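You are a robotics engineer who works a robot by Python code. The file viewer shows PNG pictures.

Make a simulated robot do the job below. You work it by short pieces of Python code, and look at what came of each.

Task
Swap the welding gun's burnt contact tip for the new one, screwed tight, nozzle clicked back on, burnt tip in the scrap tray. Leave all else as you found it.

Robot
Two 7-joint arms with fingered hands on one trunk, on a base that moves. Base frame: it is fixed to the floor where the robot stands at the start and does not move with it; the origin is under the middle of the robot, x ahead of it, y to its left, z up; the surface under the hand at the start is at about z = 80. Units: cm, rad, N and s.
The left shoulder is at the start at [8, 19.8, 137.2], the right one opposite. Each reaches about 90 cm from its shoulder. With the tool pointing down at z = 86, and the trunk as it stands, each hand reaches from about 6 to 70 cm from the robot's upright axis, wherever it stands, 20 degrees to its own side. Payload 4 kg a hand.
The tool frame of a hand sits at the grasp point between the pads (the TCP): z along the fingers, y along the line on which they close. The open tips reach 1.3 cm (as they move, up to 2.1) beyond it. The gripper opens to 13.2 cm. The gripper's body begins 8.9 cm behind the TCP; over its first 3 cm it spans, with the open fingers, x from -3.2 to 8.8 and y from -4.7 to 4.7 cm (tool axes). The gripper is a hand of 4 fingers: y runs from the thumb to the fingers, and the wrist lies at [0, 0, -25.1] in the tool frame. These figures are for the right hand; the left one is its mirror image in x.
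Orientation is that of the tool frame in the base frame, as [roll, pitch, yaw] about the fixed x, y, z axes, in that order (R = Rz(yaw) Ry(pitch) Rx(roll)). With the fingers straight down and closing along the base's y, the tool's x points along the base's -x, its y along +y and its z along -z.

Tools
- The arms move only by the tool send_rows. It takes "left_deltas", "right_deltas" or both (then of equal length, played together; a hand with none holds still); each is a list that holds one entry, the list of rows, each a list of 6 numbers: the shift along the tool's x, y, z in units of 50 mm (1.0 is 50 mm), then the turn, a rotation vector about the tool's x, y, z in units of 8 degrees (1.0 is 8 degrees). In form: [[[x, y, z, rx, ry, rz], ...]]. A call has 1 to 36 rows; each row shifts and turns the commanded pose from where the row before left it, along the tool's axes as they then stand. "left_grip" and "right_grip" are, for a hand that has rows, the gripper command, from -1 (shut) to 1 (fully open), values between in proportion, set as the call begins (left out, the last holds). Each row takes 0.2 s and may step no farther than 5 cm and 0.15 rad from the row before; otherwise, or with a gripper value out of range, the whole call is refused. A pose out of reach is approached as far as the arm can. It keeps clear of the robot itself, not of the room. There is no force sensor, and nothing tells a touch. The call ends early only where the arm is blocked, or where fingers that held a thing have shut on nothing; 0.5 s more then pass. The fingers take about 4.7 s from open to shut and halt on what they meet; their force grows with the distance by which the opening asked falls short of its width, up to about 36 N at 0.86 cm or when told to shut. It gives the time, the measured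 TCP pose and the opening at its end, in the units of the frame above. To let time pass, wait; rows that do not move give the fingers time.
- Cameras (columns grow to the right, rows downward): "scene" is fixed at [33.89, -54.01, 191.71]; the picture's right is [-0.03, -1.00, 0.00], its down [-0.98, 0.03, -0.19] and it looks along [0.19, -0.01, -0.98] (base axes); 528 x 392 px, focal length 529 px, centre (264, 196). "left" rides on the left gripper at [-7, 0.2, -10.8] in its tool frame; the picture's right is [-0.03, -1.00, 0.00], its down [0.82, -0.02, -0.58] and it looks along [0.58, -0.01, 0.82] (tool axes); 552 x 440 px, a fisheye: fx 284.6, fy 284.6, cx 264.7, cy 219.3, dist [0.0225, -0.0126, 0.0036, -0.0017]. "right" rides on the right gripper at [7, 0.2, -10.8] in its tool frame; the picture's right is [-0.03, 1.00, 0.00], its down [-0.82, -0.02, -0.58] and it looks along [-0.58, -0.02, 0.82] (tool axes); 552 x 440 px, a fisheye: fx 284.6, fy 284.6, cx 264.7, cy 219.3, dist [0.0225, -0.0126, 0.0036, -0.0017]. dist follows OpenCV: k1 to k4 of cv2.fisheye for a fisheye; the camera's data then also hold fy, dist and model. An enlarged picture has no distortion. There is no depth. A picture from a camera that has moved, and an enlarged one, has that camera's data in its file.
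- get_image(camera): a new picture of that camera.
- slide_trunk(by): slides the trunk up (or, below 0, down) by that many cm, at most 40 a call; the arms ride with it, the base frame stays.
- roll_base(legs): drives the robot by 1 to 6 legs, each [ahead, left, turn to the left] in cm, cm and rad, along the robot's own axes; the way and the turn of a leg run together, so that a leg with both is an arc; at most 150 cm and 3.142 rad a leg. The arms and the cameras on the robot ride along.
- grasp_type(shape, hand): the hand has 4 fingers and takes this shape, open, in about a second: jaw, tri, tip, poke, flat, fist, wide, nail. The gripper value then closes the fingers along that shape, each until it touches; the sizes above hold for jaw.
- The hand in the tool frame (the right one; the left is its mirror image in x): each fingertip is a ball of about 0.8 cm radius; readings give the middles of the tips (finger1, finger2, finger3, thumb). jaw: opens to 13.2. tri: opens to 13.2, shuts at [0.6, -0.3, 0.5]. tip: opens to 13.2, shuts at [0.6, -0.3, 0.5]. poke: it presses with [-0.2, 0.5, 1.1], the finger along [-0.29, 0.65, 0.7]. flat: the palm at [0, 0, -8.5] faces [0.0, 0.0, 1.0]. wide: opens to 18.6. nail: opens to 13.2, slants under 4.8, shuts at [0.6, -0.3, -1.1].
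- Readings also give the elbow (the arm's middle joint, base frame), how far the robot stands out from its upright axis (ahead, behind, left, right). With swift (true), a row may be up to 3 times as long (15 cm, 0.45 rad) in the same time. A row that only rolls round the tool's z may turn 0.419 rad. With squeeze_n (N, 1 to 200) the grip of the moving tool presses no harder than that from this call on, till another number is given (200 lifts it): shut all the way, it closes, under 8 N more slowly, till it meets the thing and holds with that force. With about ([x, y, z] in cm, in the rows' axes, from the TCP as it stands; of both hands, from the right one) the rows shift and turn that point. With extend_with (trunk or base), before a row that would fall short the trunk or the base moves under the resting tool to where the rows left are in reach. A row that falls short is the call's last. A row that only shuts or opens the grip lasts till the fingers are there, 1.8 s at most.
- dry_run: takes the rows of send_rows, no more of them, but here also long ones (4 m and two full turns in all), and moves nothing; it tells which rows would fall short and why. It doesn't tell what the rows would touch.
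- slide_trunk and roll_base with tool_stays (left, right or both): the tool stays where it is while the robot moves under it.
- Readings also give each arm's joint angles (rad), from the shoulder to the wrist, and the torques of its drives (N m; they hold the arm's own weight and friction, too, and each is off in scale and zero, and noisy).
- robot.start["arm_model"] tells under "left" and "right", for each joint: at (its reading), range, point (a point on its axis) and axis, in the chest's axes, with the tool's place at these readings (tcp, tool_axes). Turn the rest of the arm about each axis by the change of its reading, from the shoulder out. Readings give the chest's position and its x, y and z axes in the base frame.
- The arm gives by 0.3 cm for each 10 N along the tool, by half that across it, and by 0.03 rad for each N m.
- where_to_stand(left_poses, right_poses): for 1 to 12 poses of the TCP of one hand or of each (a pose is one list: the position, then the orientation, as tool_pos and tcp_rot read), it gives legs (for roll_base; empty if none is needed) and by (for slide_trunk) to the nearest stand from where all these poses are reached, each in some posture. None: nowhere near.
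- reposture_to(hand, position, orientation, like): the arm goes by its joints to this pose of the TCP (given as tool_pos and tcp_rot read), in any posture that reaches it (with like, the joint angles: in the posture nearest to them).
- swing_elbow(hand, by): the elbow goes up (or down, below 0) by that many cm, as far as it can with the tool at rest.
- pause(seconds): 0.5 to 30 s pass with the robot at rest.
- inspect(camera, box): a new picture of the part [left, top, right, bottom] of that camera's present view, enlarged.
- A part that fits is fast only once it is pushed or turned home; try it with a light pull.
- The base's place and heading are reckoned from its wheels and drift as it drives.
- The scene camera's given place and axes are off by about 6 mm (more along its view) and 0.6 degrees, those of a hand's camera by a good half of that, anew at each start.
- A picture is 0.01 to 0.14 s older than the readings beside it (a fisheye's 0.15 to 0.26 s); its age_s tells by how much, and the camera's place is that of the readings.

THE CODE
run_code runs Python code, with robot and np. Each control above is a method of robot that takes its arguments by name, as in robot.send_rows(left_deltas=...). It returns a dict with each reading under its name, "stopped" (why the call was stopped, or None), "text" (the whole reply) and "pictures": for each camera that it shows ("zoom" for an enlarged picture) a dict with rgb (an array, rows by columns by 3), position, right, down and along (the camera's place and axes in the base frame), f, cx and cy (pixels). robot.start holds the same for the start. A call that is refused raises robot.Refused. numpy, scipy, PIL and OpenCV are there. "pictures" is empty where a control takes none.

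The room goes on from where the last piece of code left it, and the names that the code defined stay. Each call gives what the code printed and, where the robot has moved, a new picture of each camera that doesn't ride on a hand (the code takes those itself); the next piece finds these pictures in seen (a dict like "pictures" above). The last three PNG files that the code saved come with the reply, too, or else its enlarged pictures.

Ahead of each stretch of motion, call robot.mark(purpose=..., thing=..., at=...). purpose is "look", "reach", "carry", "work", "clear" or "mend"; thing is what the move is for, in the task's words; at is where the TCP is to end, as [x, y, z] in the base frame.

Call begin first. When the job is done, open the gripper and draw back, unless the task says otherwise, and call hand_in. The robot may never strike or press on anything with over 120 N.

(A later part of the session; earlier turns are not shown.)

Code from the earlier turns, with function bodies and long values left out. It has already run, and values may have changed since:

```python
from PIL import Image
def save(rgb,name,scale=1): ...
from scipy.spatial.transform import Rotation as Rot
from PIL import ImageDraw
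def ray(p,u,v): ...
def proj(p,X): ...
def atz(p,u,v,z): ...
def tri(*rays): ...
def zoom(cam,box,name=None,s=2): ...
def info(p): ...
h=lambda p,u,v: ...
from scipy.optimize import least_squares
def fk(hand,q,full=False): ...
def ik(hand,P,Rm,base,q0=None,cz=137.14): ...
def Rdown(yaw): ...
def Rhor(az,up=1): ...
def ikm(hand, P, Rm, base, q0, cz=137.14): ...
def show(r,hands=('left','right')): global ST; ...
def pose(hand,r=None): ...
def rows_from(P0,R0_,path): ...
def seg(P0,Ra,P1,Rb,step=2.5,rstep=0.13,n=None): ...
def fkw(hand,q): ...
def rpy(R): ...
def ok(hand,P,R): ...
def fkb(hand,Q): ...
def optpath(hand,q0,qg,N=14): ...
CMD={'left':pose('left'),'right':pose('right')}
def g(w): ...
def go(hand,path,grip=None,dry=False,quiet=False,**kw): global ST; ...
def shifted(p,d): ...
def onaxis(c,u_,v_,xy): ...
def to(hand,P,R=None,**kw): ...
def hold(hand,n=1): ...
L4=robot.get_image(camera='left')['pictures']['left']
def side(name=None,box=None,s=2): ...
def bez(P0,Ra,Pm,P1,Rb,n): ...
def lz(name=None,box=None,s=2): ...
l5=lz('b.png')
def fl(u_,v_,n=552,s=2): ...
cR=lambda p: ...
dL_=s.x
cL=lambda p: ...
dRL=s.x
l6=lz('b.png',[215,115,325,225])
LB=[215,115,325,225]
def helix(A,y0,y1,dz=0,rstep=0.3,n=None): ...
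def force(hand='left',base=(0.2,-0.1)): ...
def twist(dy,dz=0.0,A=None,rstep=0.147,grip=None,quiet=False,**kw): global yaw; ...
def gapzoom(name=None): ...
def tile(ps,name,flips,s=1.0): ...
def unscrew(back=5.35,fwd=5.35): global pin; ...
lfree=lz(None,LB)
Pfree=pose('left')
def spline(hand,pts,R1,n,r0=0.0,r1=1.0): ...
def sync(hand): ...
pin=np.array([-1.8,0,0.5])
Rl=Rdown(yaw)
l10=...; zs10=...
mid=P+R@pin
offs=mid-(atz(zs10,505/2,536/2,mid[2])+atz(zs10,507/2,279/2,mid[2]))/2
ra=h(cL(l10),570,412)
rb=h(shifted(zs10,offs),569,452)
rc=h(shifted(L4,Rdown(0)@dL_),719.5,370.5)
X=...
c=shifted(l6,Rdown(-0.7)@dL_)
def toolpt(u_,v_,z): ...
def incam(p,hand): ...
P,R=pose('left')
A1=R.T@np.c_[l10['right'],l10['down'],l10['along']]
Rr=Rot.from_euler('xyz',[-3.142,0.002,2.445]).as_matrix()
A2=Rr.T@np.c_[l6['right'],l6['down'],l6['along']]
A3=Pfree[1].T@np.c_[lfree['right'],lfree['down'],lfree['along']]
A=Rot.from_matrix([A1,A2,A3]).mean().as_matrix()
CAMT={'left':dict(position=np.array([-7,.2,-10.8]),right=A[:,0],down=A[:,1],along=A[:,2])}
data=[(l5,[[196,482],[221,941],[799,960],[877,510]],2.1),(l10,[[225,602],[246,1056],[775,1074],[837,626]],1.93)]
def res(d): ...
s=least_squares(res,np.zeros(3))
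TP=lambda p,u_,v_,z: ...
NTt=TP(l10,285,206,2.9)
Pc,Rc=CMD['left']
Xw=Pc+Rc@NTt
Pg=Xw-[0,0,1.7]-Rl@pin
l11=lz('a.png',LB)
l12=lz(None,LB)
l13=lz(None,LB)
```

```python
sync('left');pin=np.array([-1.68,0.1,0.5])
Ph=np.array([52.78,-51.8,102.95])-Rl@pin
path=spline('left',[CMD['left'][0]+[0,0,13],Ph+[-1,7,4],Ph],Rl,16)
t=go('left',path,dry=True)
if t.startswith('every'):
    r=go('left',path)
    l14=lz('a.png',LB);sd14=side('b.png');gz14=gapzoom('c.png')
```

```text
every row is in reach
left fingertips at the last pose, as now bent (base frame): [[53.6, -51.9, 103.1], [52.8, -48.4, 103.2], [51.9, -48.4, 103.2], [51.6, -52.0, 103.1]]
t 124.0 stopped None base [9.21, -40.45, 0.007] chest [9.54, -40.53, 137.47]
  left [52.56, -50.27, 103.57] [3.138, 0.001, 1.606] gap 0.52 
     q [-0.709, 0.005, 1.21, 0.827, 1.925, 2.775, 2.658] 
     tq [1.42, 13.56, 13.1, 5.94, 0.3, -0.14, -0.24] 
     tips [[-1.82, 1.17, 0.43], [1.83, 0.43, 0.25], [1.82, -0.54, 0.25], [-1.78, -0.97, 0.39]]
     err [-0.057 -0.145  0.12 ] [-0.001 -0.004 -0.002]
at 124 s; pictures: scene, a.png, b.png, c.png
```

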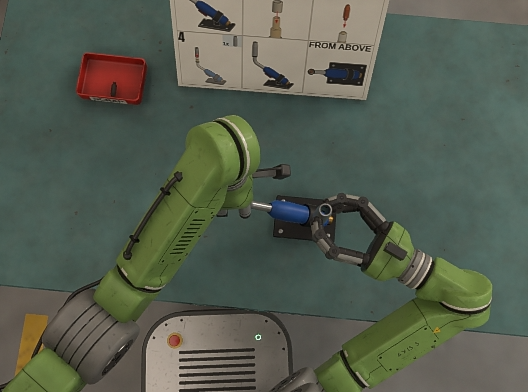

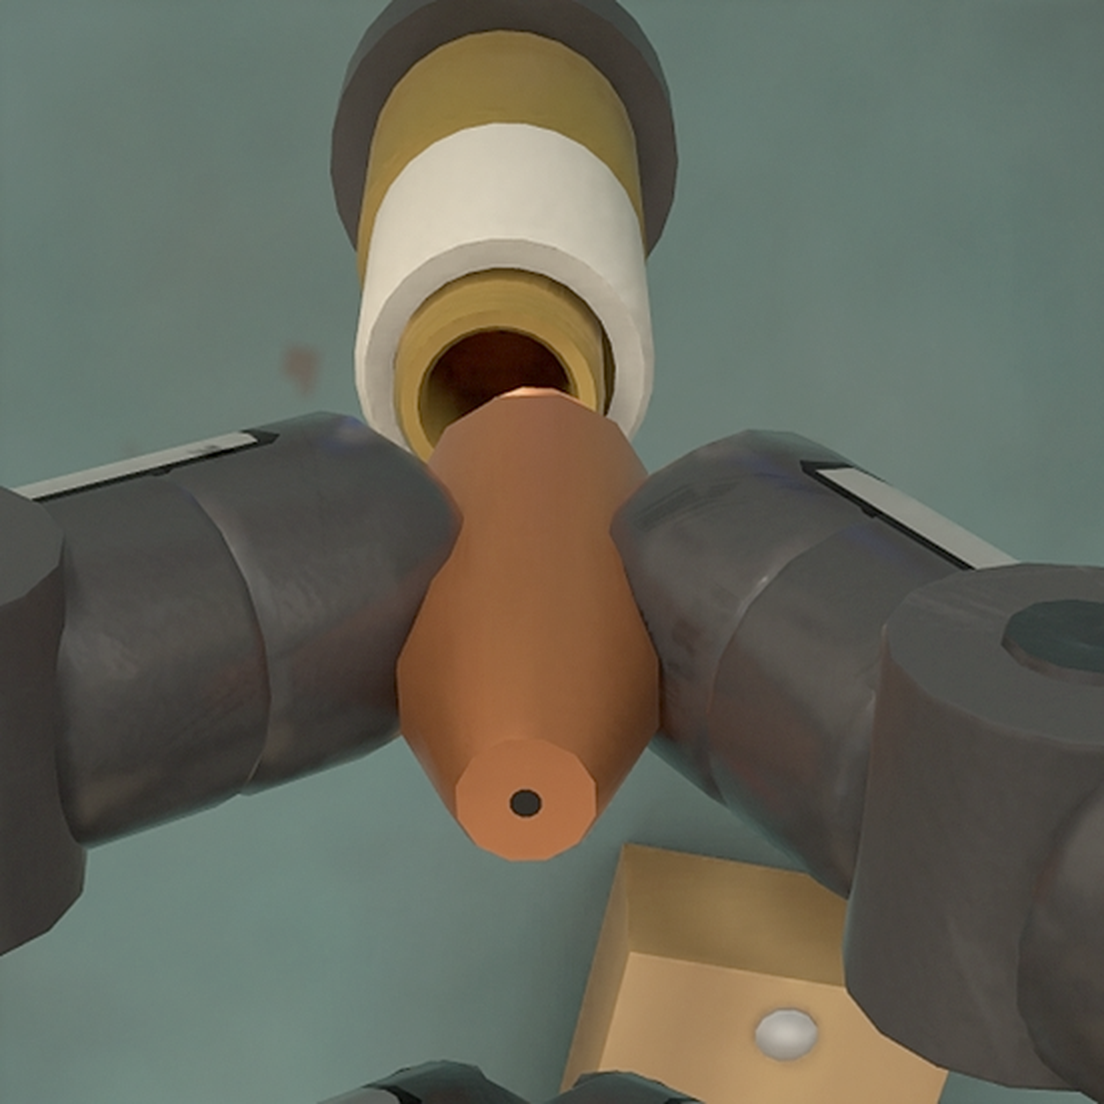

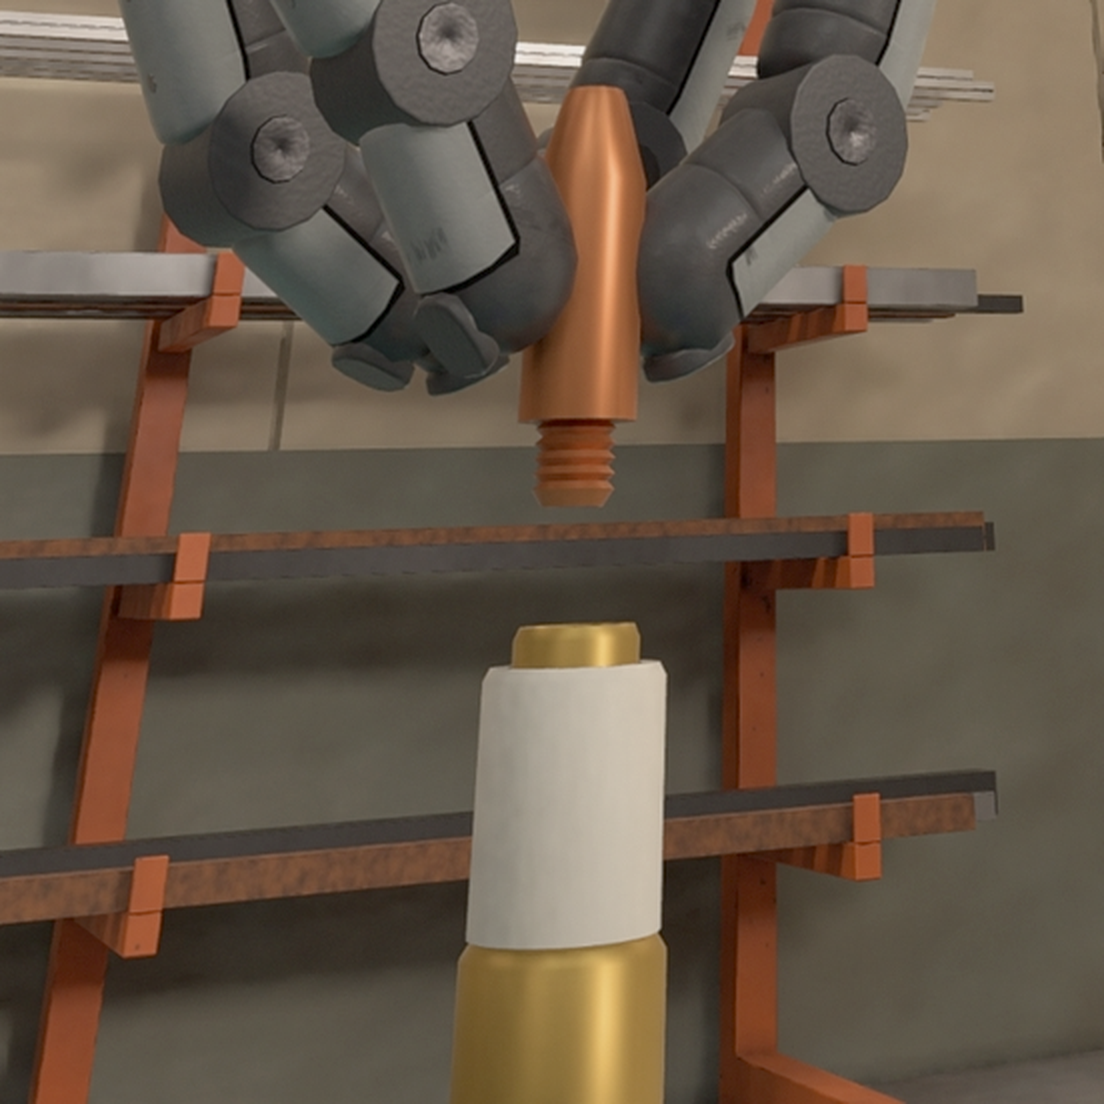

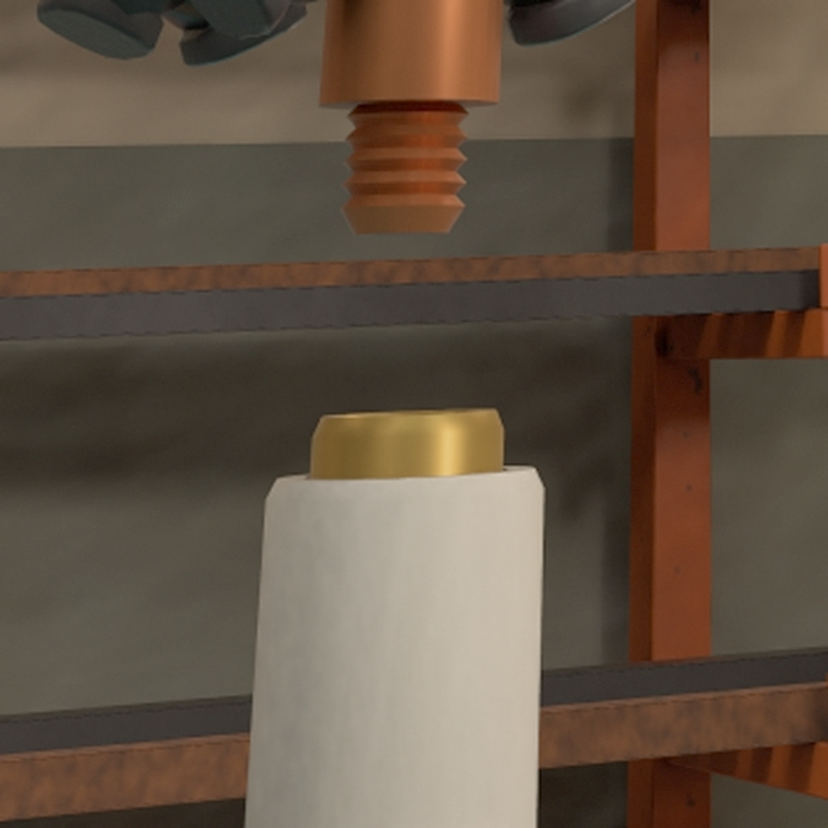

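```python
def rightInLeft(p):
    P,R=pose('left');c=shifted(cR(p),dRL);q=dict(c);q['position']=R.T@(c['position']-P)
    for k in ('right','down','along'):q[k]=R.T@c[k]
    return q
cl=incam(l14,'left');cr=rightInLeft(sd14)
Hh,e=tri(h(cl,495,400),ray(cr,*fl(577,624)));print('hole',Hh,e)
Tt,e=tri(h(cl,525,803),ray(cr,*fl(596,89)));print('top',Tt,e)
Tb,e=tri(h(cl,534,501),ray(cr,*fl(578,418)));print('base',Tb,e)
Te,e=tri(h(cl,531,455),ray(cr,*fl(573,505)));print('end',Te,e)
print('left only',TP(l14,495/2,400/2,Hh[2]),TP(l14,525/2,803/2,Tt[2]),TP(l14,534/2,501/2,Tb[2]))
def circ(im,c,C,rad,ax=(0,0,1),s=2,col=(0,255,255),flip=False):
    ax=np.array(ax,float);ax/=np.linalg.norm(ax);a=np.cross(ax,[0,1,0.01]);a/=np.linalg.norm(a);b=np.cross(ax,a);D=ImageDraw.Draw(im)
    for t in np.linspace(0,2*np.pi,60):
        uv=proj(c,C+rad*(a*np.cos(t)+b*np.sin(t)));uv=(552-uv if flip else uv)*s;D.ellipse([uv[0]-1,uv[1]-1,uv[0]+1,uv[1]+1],fill=col)
im=Image.open('a.png').convert('RGB')
H2,T2,B2=TP(l14,495/2,400/2,Hh[2]),TP(l14,525/2,803/2,Tt[2]),TP(l14,534/2,501/2,Tb[2]);ax=(B2-T2)/np.linalg.norm(B2-T2);print(ax)
circ(im,cl,H2,.42);circ(im,cl,H2+[0,0,.1],.6);circ(im,cl,B2,.59,ax);circ(im,cl,T2,.28,ax);circ(im,cl,T2+ax*.9,.59,ax);circ(im,cl,B2+ax*.56,.4,ax,col=(0,0,255));im.save('ov.png')
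```

```text
hole [-1.665  0.263  3.093] [np.float64(0.01413748838578519), np.float64(0.014137488385786136)]
top [-1.819  0.13  -1.529] [np.float64(0.025088608125240032), np.float64(0.025088608125239654)]
base [-1.814  0.08   1.446] [np.float64(0.004992335672042286), np.float64(0.004992335672043495)]
end [-1.758  0.093  2.154] [np.float64(0.00199904179554091), np.float64(0.0019990417955392803)]
left only [-1.673  0.275  3.093] [-1.833  0.152 -1.529] [-1.817  0.085  1.446]
[ 0.005 -0.023  1.   ]
at 124 s; pictures: ov.png
```

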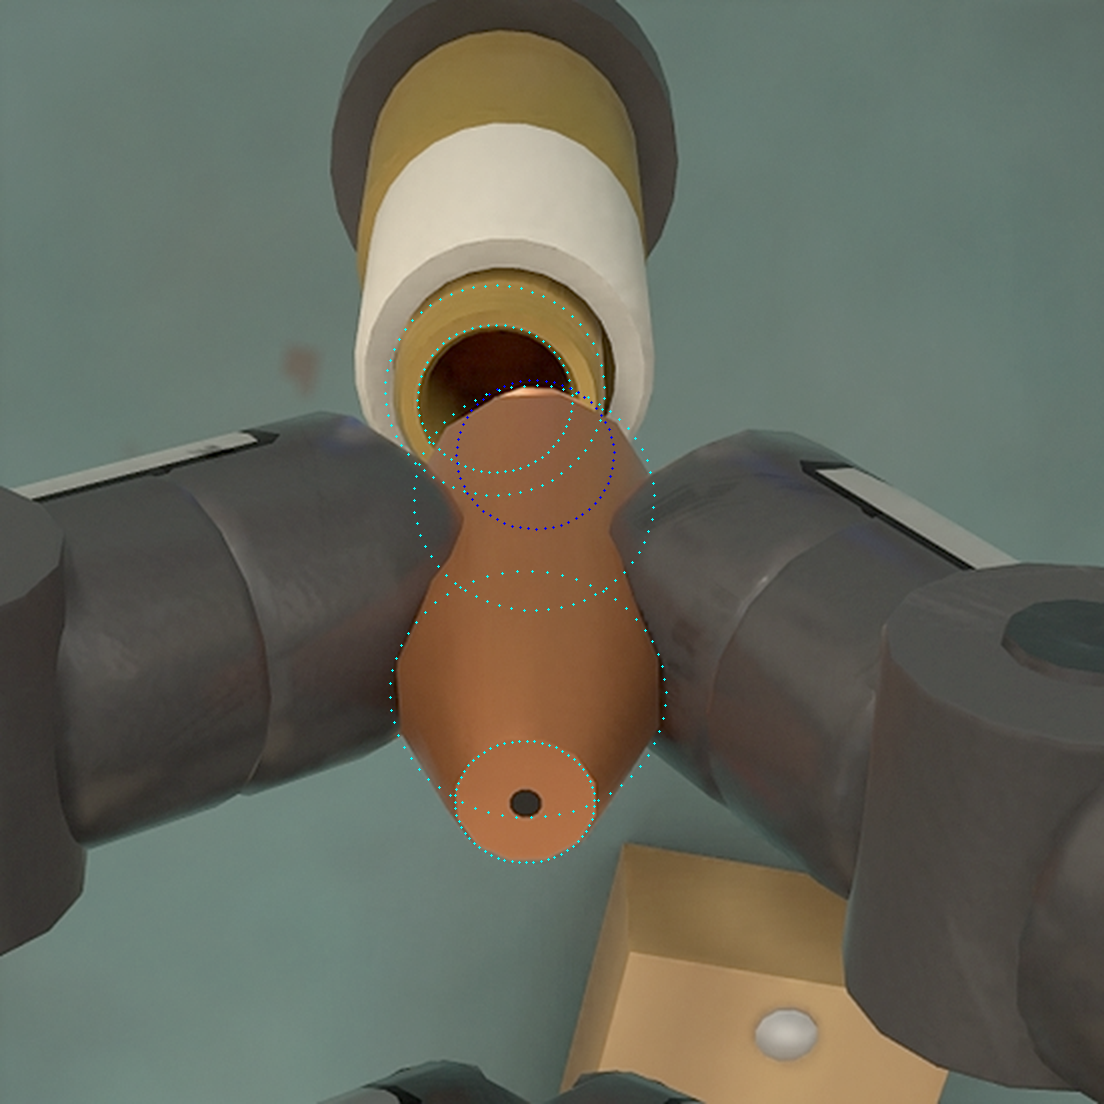

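```python
sync('left');CMD['left']=(CMD['left'][0],Rl)
Pc=CMD['left'][0];Pg=Pc+Rl@np.array([0.13,0.195,0.82])
r=go('left',bez(Pc,Rl,Pg+[0,0,.6],Pg,Rl,4))
l15=lz('a.png',LB);gz15=gapzoom('c.png')
```

```text
t 125.3 stopped None base [9.21, -40.45, 0.007] chest [9.52, -40.48, 137.47]
  left [52.7, -50.13, 102.73] [3.136, 0.003, 1.606] gap 0.52 
     q [-0.703, 0.003, 1.168, 0.864, 1.946, 2.752, 2.674] 
     tq [0.62, 14.36, 12.75, 6.22, 0.28, -0.15, -0.26] 
     tips [[-1.82, 1.17, 0.43], [1.83, 0.43, 0.25], [1.82, -0.54, 0.25], [-1.78, -0.97, 0.39]]
     err [-0.05   0.003 -0.02 ] [-0.003 -0.006 -0.002]
at 125 s; pictures: scene, a.png, c.png
```

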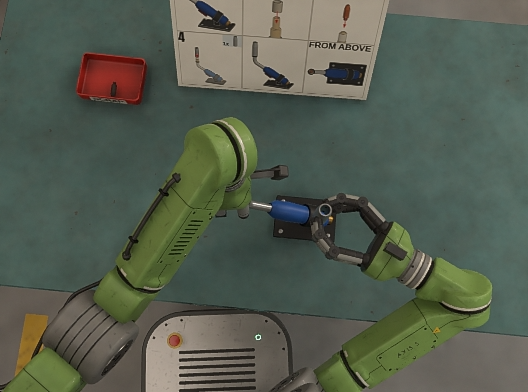

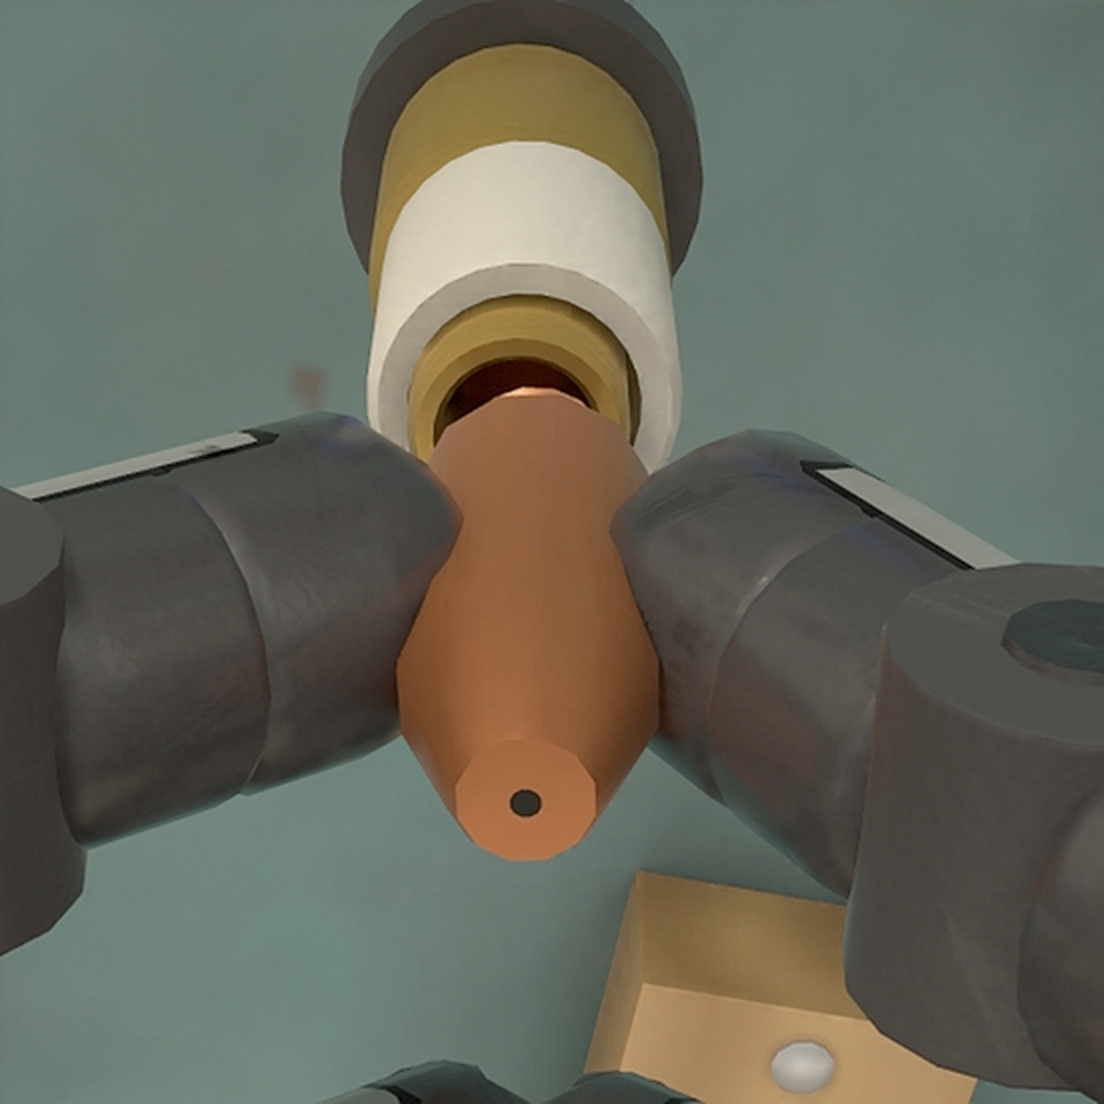

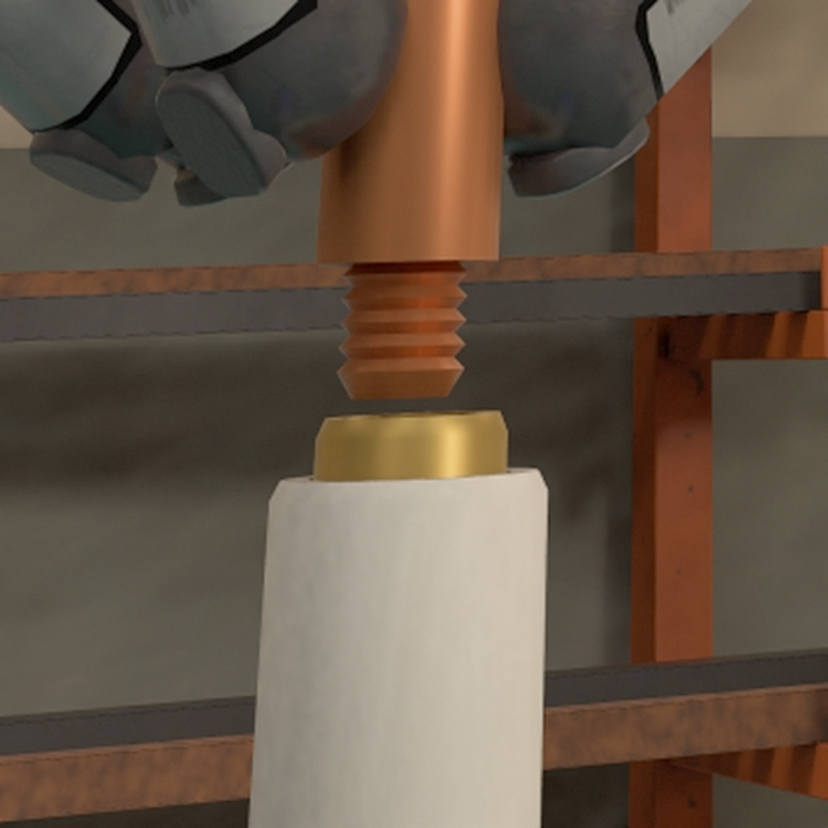

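```python
Pc=CMD['left'][0];Pg=Pc+Rl@np.array([-0.04,0.085,0.42])
robot.mark(purpose='work',thing='new contact tip',at=Pg.tolist())
r=go('left',[(Pg+[0,0,z],Rl) for z in (0.37,0.24,0.12,0)]);print(force())
l16=lz('a.png',LB,1.5);gz16=gapzoom('c.png');sd16=side('b.png',s=1.5)
```

```text
t 126.3 stopped None base [9.21, -40.45, 0.007] chest [9.37, -40.42, 137.46]
  left [52.69, -50.19, 102.49] [3.137, 0.002, 1.604] gap 0.52 
     q [-0.702, 0.01, 1.145, 0.878, 1.957, 2.74, 2.683] 
     tq [1.14, 12.63, 11.16, 5.23, 0.37, -0.12, -0.26] 
     tips [[-1.82, 1.17, 0.43], [1.83, 0.43, 0.25], [1.82, -0.54, 0.25], [-1.78, -0.97, 0.39]]
     err [-0.146 -0.02   0.16 ] [-0.002 -0.005 -0.004]
[ 1.131 -1.92 ]
at 126 s; pictures: scene, a.png, c.png, b.png
```

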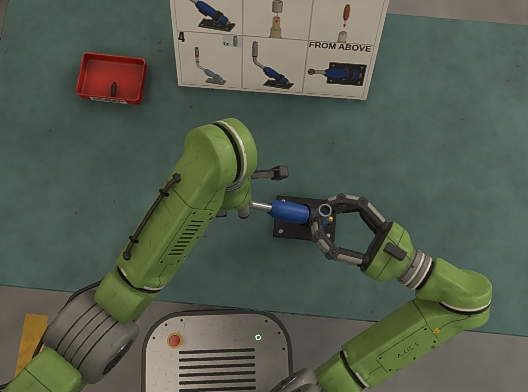

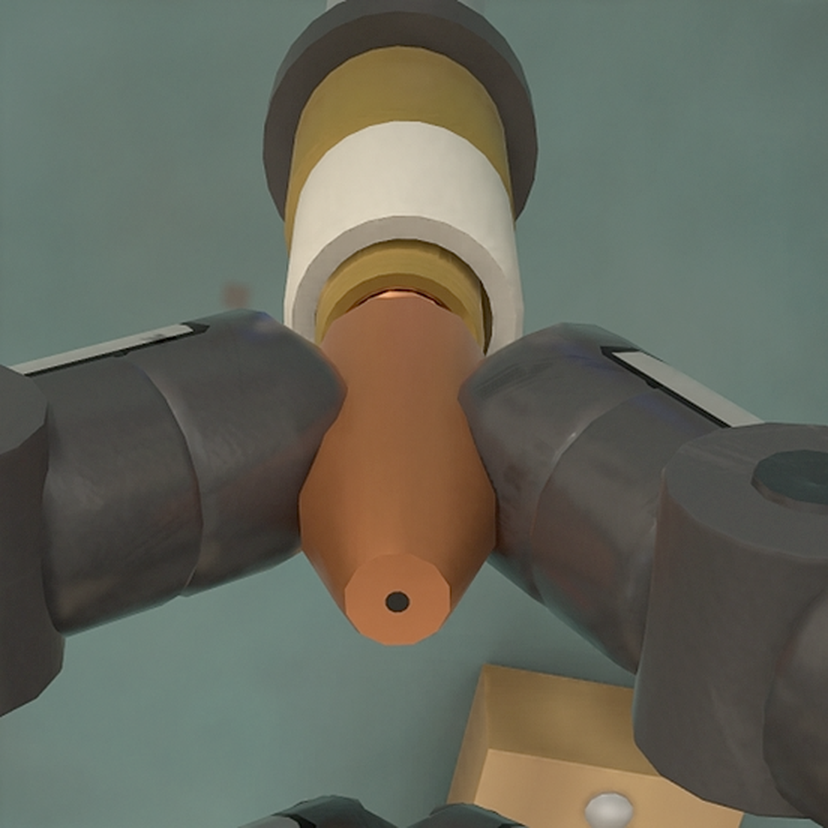

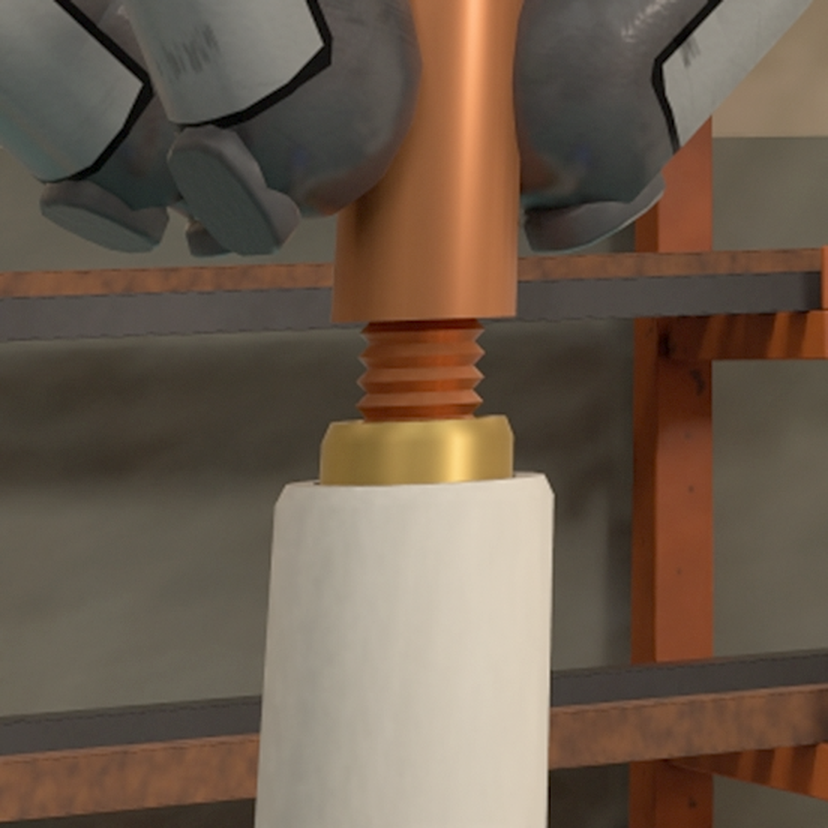

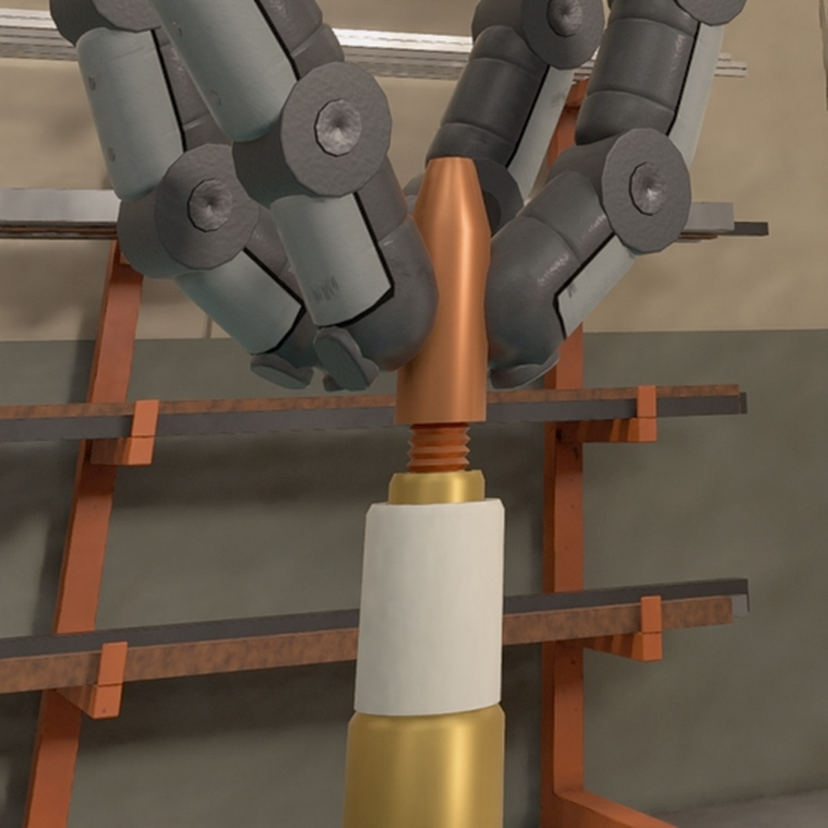

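```python
pin=np.array([-1.81,0.08,0.5]);A0=CMD['left'][0]+CMD['left'][1]@pin;print(A0)
AX=A0+[-0.03,0.03,0]
r=twist(-5.35,-0.15,A=AX,rstep=0.149)
l17=lz(None,LB);gz17=gapzoom();tile([l16,l17],'a.png',[0,0]);tile([gz16,gz17],'b.png',[1,1],1.5)
```

```text
[ 52.984 -51.975 101.83 ]
t 133.9 stopped None base [9.21, -40.45, 0.007] chest [9.5, -40.53, 137.05]
  left [51.31, -50.86, 102.37] [3.138, 0.0, 2.542] gap 0.56 
     q [-0.738, -0.105, 1.499, 0.508, 2.197, 2.442, -2.382] 
     tq [0.55, 12.34, 12.44, 5.53, 0.58, 0.44, -0.38] 
     tips [[-1.82, 1.17, 0.43], [1.83, 0.43, 0.25], [1.82, -0.54, 0.25], [-1.94, -0.92, 0.46]]
     err [-0.105  0.129  0.19 ] [ 0.003 -0.002  0.   ]
   yaw -0.6 axis [ 52.85  -51.814 101.87 ] F [-2.571  0.153] tq7 -0.38 [' [0.698, -5.585]'] None
at 134 s; pictures: scene, a.png, b.png
```

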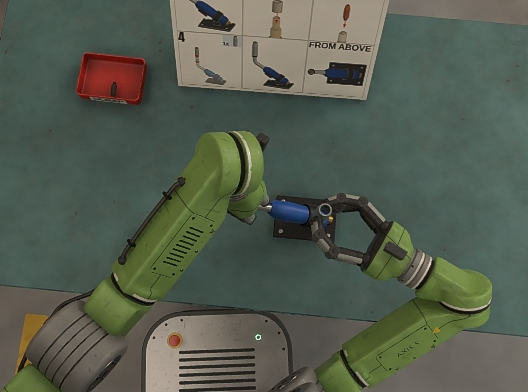

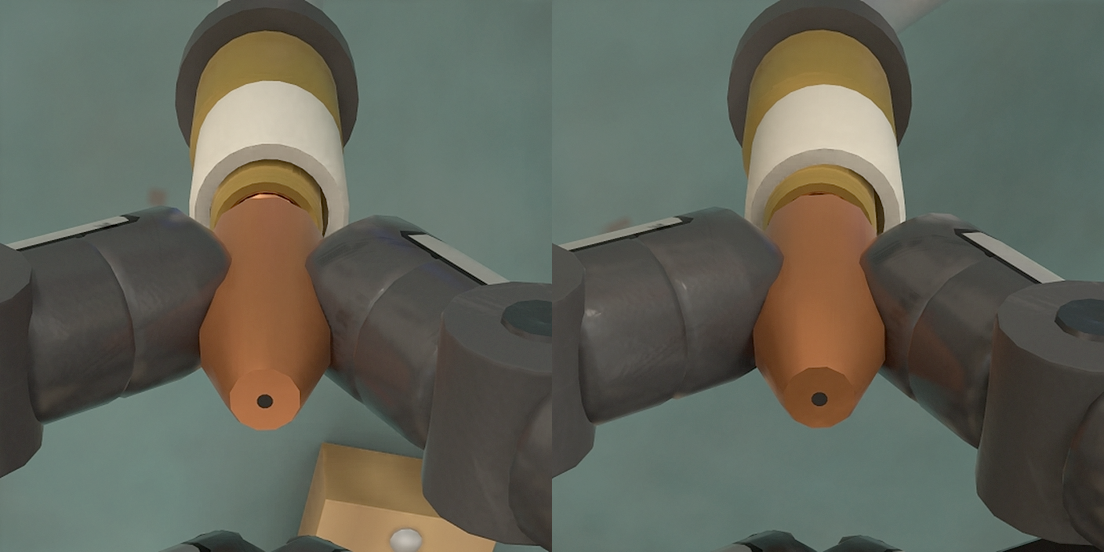

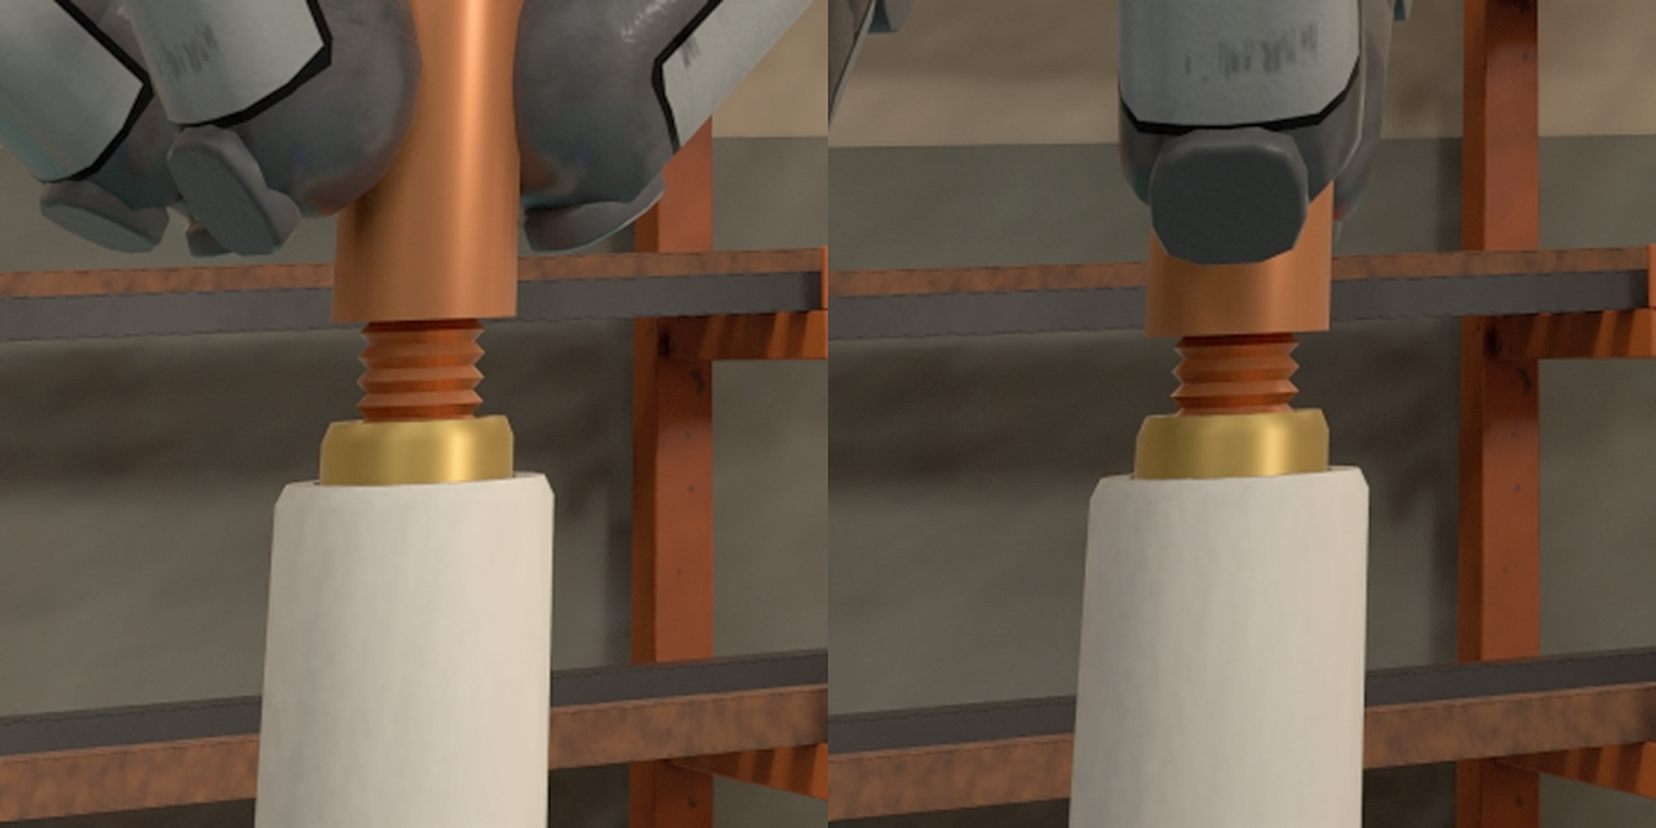

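```python
from scipy import ndimage as ndi
def bore(p):
    im=p['rgb'].astype(float);red=(im[...,0]>1.45*im[...,2]+6)&(im[...,0]>1.3*im[...,1])
    holes=ndi.binary_fill_holes(red)&~red;lab,n=ndi.label(holes);best=None
    for i in range(1,n+1):
        m=lab==i;a=m.sum();v_,u_=ndi.center_of_mass(m)
        if 60<a<400 and 320<v_<470 and 210<u_<340: best=(u_,v_,a)
    return best
GAP=0.415
def regrip(back=5.35,up=0.08):
    global pin,AX
    r=go('left',hold('left'),grip=g(2.2),quiet=True)
    r=twist(back,up,rstep=0.28,quiet=True);l0=lz(None,LB);b=bore(l0)
    if b is None: tile([l0],'a.png',[0]);raise Exception('bore not found')
    ztop=pose('left')[0][2]-(100.47+GAP+2.98);T=TP(l0,b[0],b[1],ztop);print('top in tool',T,b)
    d=np.array([T[0]+1.85,T[1]-0.04,0]);assert np.linalg.norm(d)<0.5
    Pc,Rc=CMD['left'];pin=np.array([-1.85,0.04,0.5])
    if np.linalg.norm(d)>0.09: r=go('left',[(Pc+Rc@d,Rc)],grip=g(1.8),quiet=True)
    else: pin[:2]=T[:2]
    r=go('left',hold('left'),grip=-1,quiet=True);la=lz(None,LB);b=bore(la);T=TP(la,b[0],b[1],ztop);print('gap',r['left_finger_gap'],T,force())
    AX=CMD['left'][0]+CMD['left'][1]@pin;pin[:2]=T[:2]
    return l0,la
pics=[];gzs=[]
for k in range(2):
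    l0,la=regrip()
    r=twist(-5.35,-0.12,A=AX,rstep=0.149);GAP-=0.106
    pics+=[la,lz(None,LB)];gzs.append(gapzoom())
    if r['stopped']:break
tile(pics,'a.png',[0]*4,0.8);tile(gzs,'b.png',[1,1],1.5)
```

```text
yaw 4.75 axis [ 52.844 -51.886 101.724] F [-0.309  0.084] tq7 -0.33 [' [5.934, -0.349]'] None
top in tool [-1.925  0.165 -1.645] (np.float64(261.3809523809524), np.float64(398.79047619047617), np.int64(105))
gap 0.59 [-1.886  0.12  -1.645] [0.828 1.912]
t 150.9 stopped None base [9.2, -40.45, 0.007] chest [9.5, -40.43, 137.08]
  left [51.23, -50.93, 102.12] [3.138, -0.005, 2.545] gap 0.51 
     q [-0.737, -0.105, 1.522, 0.466, 2.218, 2.414, -2.361] 
     tq [1.15, 17.22, 16.7, 8.41, -0.08, -0.59, -0.24] 
     tips [[-1.82, 1.11, 0.39], [1.79, 0.44, 0.49], [1.8, -0.46, 0.48], [-1.91, -0.87, 0.41]]
     err [-0.189  0.161 -0.02 ] [0.006 0.002 0.003]
   yaw -0.6 axis [ 52.856 -51.888 101.611] F [ 2.406 -0.574] tq7 -0.24 [' [0.698, -5.585]'] None
   yaw 4.75 axis [ 52.861 -51.888 101.812] F [-0.623  0.806] tq7 -0.29 [' [5.934, -0.349]'] None
top in tool [-1.916  0.154 -1.449] (np.float64(262.46666666666664), np.float64(387.54285714285714), np.int64(105))
gap 0.44 [-1.755  0.062 -1.449] [1.417 1.063]
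t 166.7 stopped None base [9.21, -40.45, 0.007] chest [9.6, -40.48, 137.0]
  left [51.34, -50.98, 102.24] [-3.139, -0.002, 2.551] gap 0.4 
     q [-0.735, -0.096, 1.517, 0.464, 2.225, 2.412, -2.354] 
     tq [0.05, 15.18, 14.96, 7.56, 0.83, 0.18, -0.4] 
     tips [[-1.76, 1.08, 0.48], [1.83, 0.51, 0.3], [1.78, -0.4, 0.3], [-1.78, -0.96, 0.61]]
     err [-0.255  0.166  0.14 ] [-0.001  0.003  0.009]
   yaw -0.6 axis [ 52.831 -51.906 101.736] F [-0.757 -2.855] tq7 -0.4 [' [0.698, -5.585]'] None
at 167 s; pictures: scene, a.png, b.png
```

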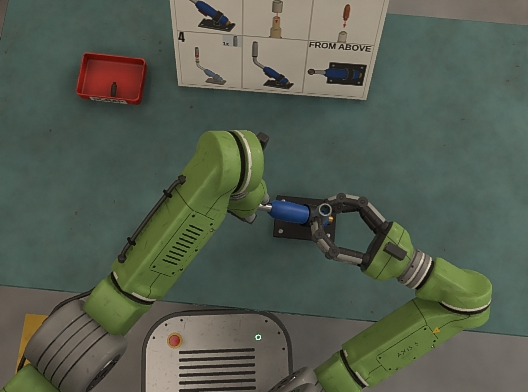

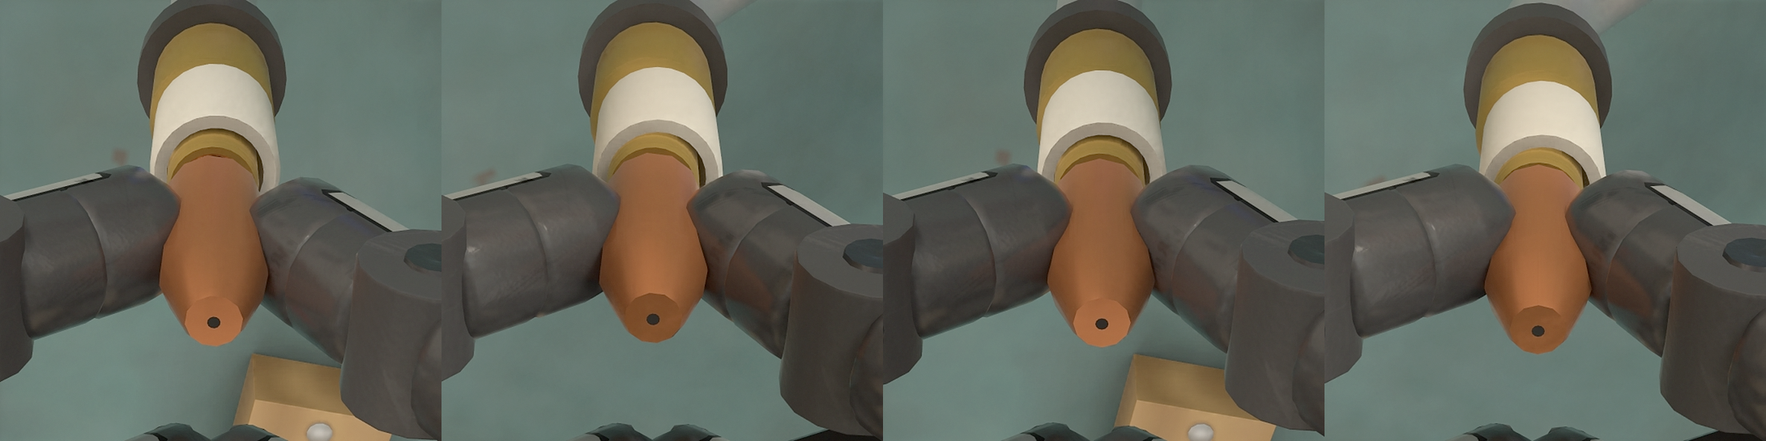

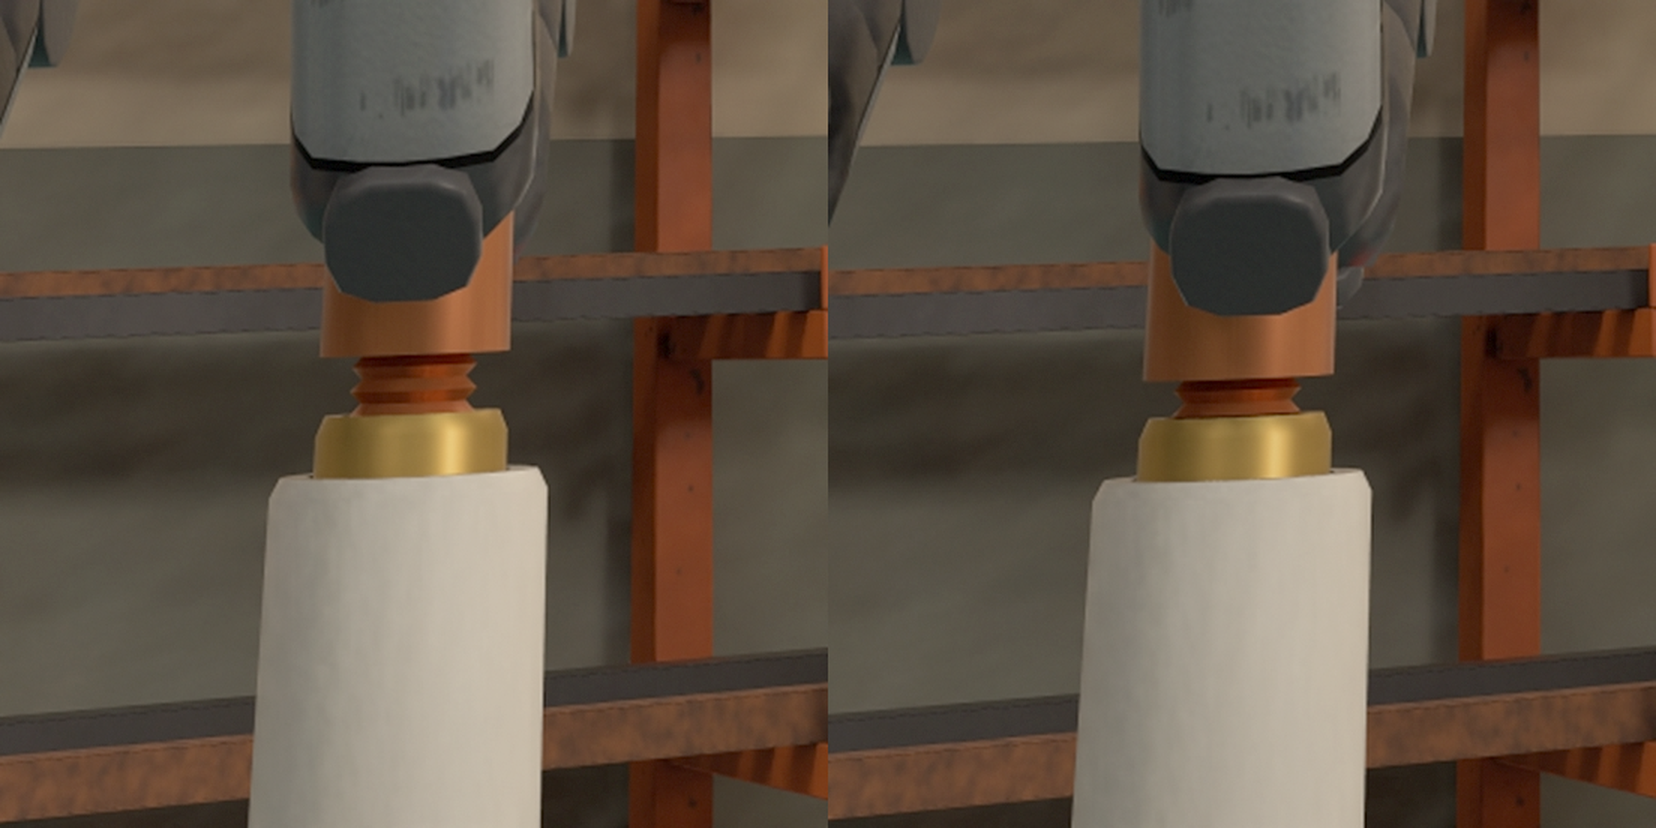

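```python
def regrip(back=5.35,up=0.16,xt=-1.92):
    global pin,AX
    r=go('left',hold('left'),grip=g(2.2),quiet=True)
    A=CMD['left'][0]+CMD['left'][1]@pin;pin=np.array([xt+0.04,0.0,0.5])
    r=twist(back,up,A=A,rstep=0.28,quiet=True);l0=lz(None,LB);b=bore(l0)
    if b is None or r['stopped']: tile([l0],'a.png',[0]);raise Exception('bore not found or stopped')
    ztop=pose('left')[0][2]-(100.47+GAP+2.98);T=TP(l0,b[0],b[1],ztop);print('top in tool',T,b)
    d=np.array([T[0]-xt,T[1]-0.06,0]);assert np.linalg.norm(d)<0.5
    Pc,Rc=CMD['left'];pin=np.array([xt,0.06,0.5])
    if np.linalg.norm(d)>0.12: r=go('left',[(Pc+Rc@d,Rc)],grip=g(1.8),quiet=True)
    else: pin[:2]=T[:2]
    r=go('left',hold('left'),grip=-1,quiet=True);la=lz(None,LB);b=bore(la);T=TP(la,b[0],b[1],ztop);print('gap',r['left_finger_gap'],T,force())
    AX=CMD['left'][0]+CMD['left'][1]@pin;pin[:2]=T[:2]
    return l0,la
GAP=0.197
l0,la=regrip(5.5)
r=twist(-5.3,-0.18,A=AX,rstep=0.149);r=twist(-0.58,-0.01,rstep=0.149,quiet=True);GAP-=0.117
gzs=[gapzoom()];pics=[la,lz(None,LB)]
assert not r['stopped']
l0,la=regrip(5.88)
TOPB=[252,170,292,210];tp0=lz(None,TOPB)
r=twist(-3.7,-0.16,A=AX,rstep=0.149);tp1=lz(None,TOPB)
gzs.append(gapzoom());pics+=[la,lz(None,LB)]
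tile(pics,'a.png',[0]*4,0.8);tile(gzs,'b.png',[1,1],1.5);tile([tp0,tp1],'c.png',[0,0],1.3)
```

```text
yaw 4.9 axis [ 52.899 -52.102 102.022] F [-0.168  0.199] tq7 -0.3 [' [6.109, -0.175]'] None
top in tool [-1.763  0.079 -1.127] (np.float64(270.734693877551), np.float64(384.5612244897959), np.int64(98))
gap 0.33 [-1.995  0.06  -1.127] [ 1.005 -0.724]
t 182.2 stopped None base [9.21, -40.45, 0.007] chest [9.4, -40.54, 137.13]
  left [50.97, -51.11, 102.33] [3.139, -0.004, 2.749] gap 0.41 
     q [-0.742, -0.099, 1.511, 0.476, 2.215, 2.424, -2.157] 
     tq [3.04, 14.34, 13.84, 6.59, -0.76, -0.96, -0.18] 
     tips [[-1.8, 1.14, 0.47], [1.8, 0.49, 0.28], [1.85, -0.38, 0.28], [-1.8, -0.96, 0.42]]
     err [-0.304  0.124  0.25 ] [0.004 0.003 0.007]
   yaw -0.4 axis [ 52.834 -51.816 101.822] F [3.602 2.171] tq7 -0.18 [' [0.873, -5.411]'] None
   yaw -0.98 axis [ 52.8   -51.901 101.82 ] F [4.663 0.34 ] tq7 -0.18 [' [0.349, -6.109]'] None
   yaw 4.9 axis [ 52.951 -51.835 102.046] F [-1.588  1.44 ] tq7 -0.34 [' [6.109, -0.175]'] None
top in tool [-1.936 -0.056 -0.99 ] (np.float64(287.44444444444446), np.float64(358.5959595959596), np.int64(99))
gap 0.74 [-1.922 -0.102 -0.99 ] [-0.62  -1.399]
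t 196.5 stopped None base [9.21, -40.46, 0.005] chest [9.32, -40.74, 137.11]
  left [51.98, -53.73, 102.46] [3.137, 0.0, -1.932] gap 0.63 
     q [-0.768, 0.04, 1.491, 0.302, 2.293, 2.318, -0.454] 
     tq [4.41, 13.48, 12.75, 5.99, -1.48, -1.05, -0.41] 
     tips [[-1.87, 0.76, 0.37], [1.73, 0.39, 0.33], [1.74, -0.35, 0.23], [-1.79, -1.05, 0.38]]
     err [-0.318  0.046  0.39 ] [0.002 0.004 0.01 ]
   yaw 1.2 axis [ 52.753 -51.967 101.96 ] F [3.841 5.903] tq7 -0.41 [': [2.618, -3.84]'] None
at 196 s; pictures: scene, a.png, b.png, c.png
```

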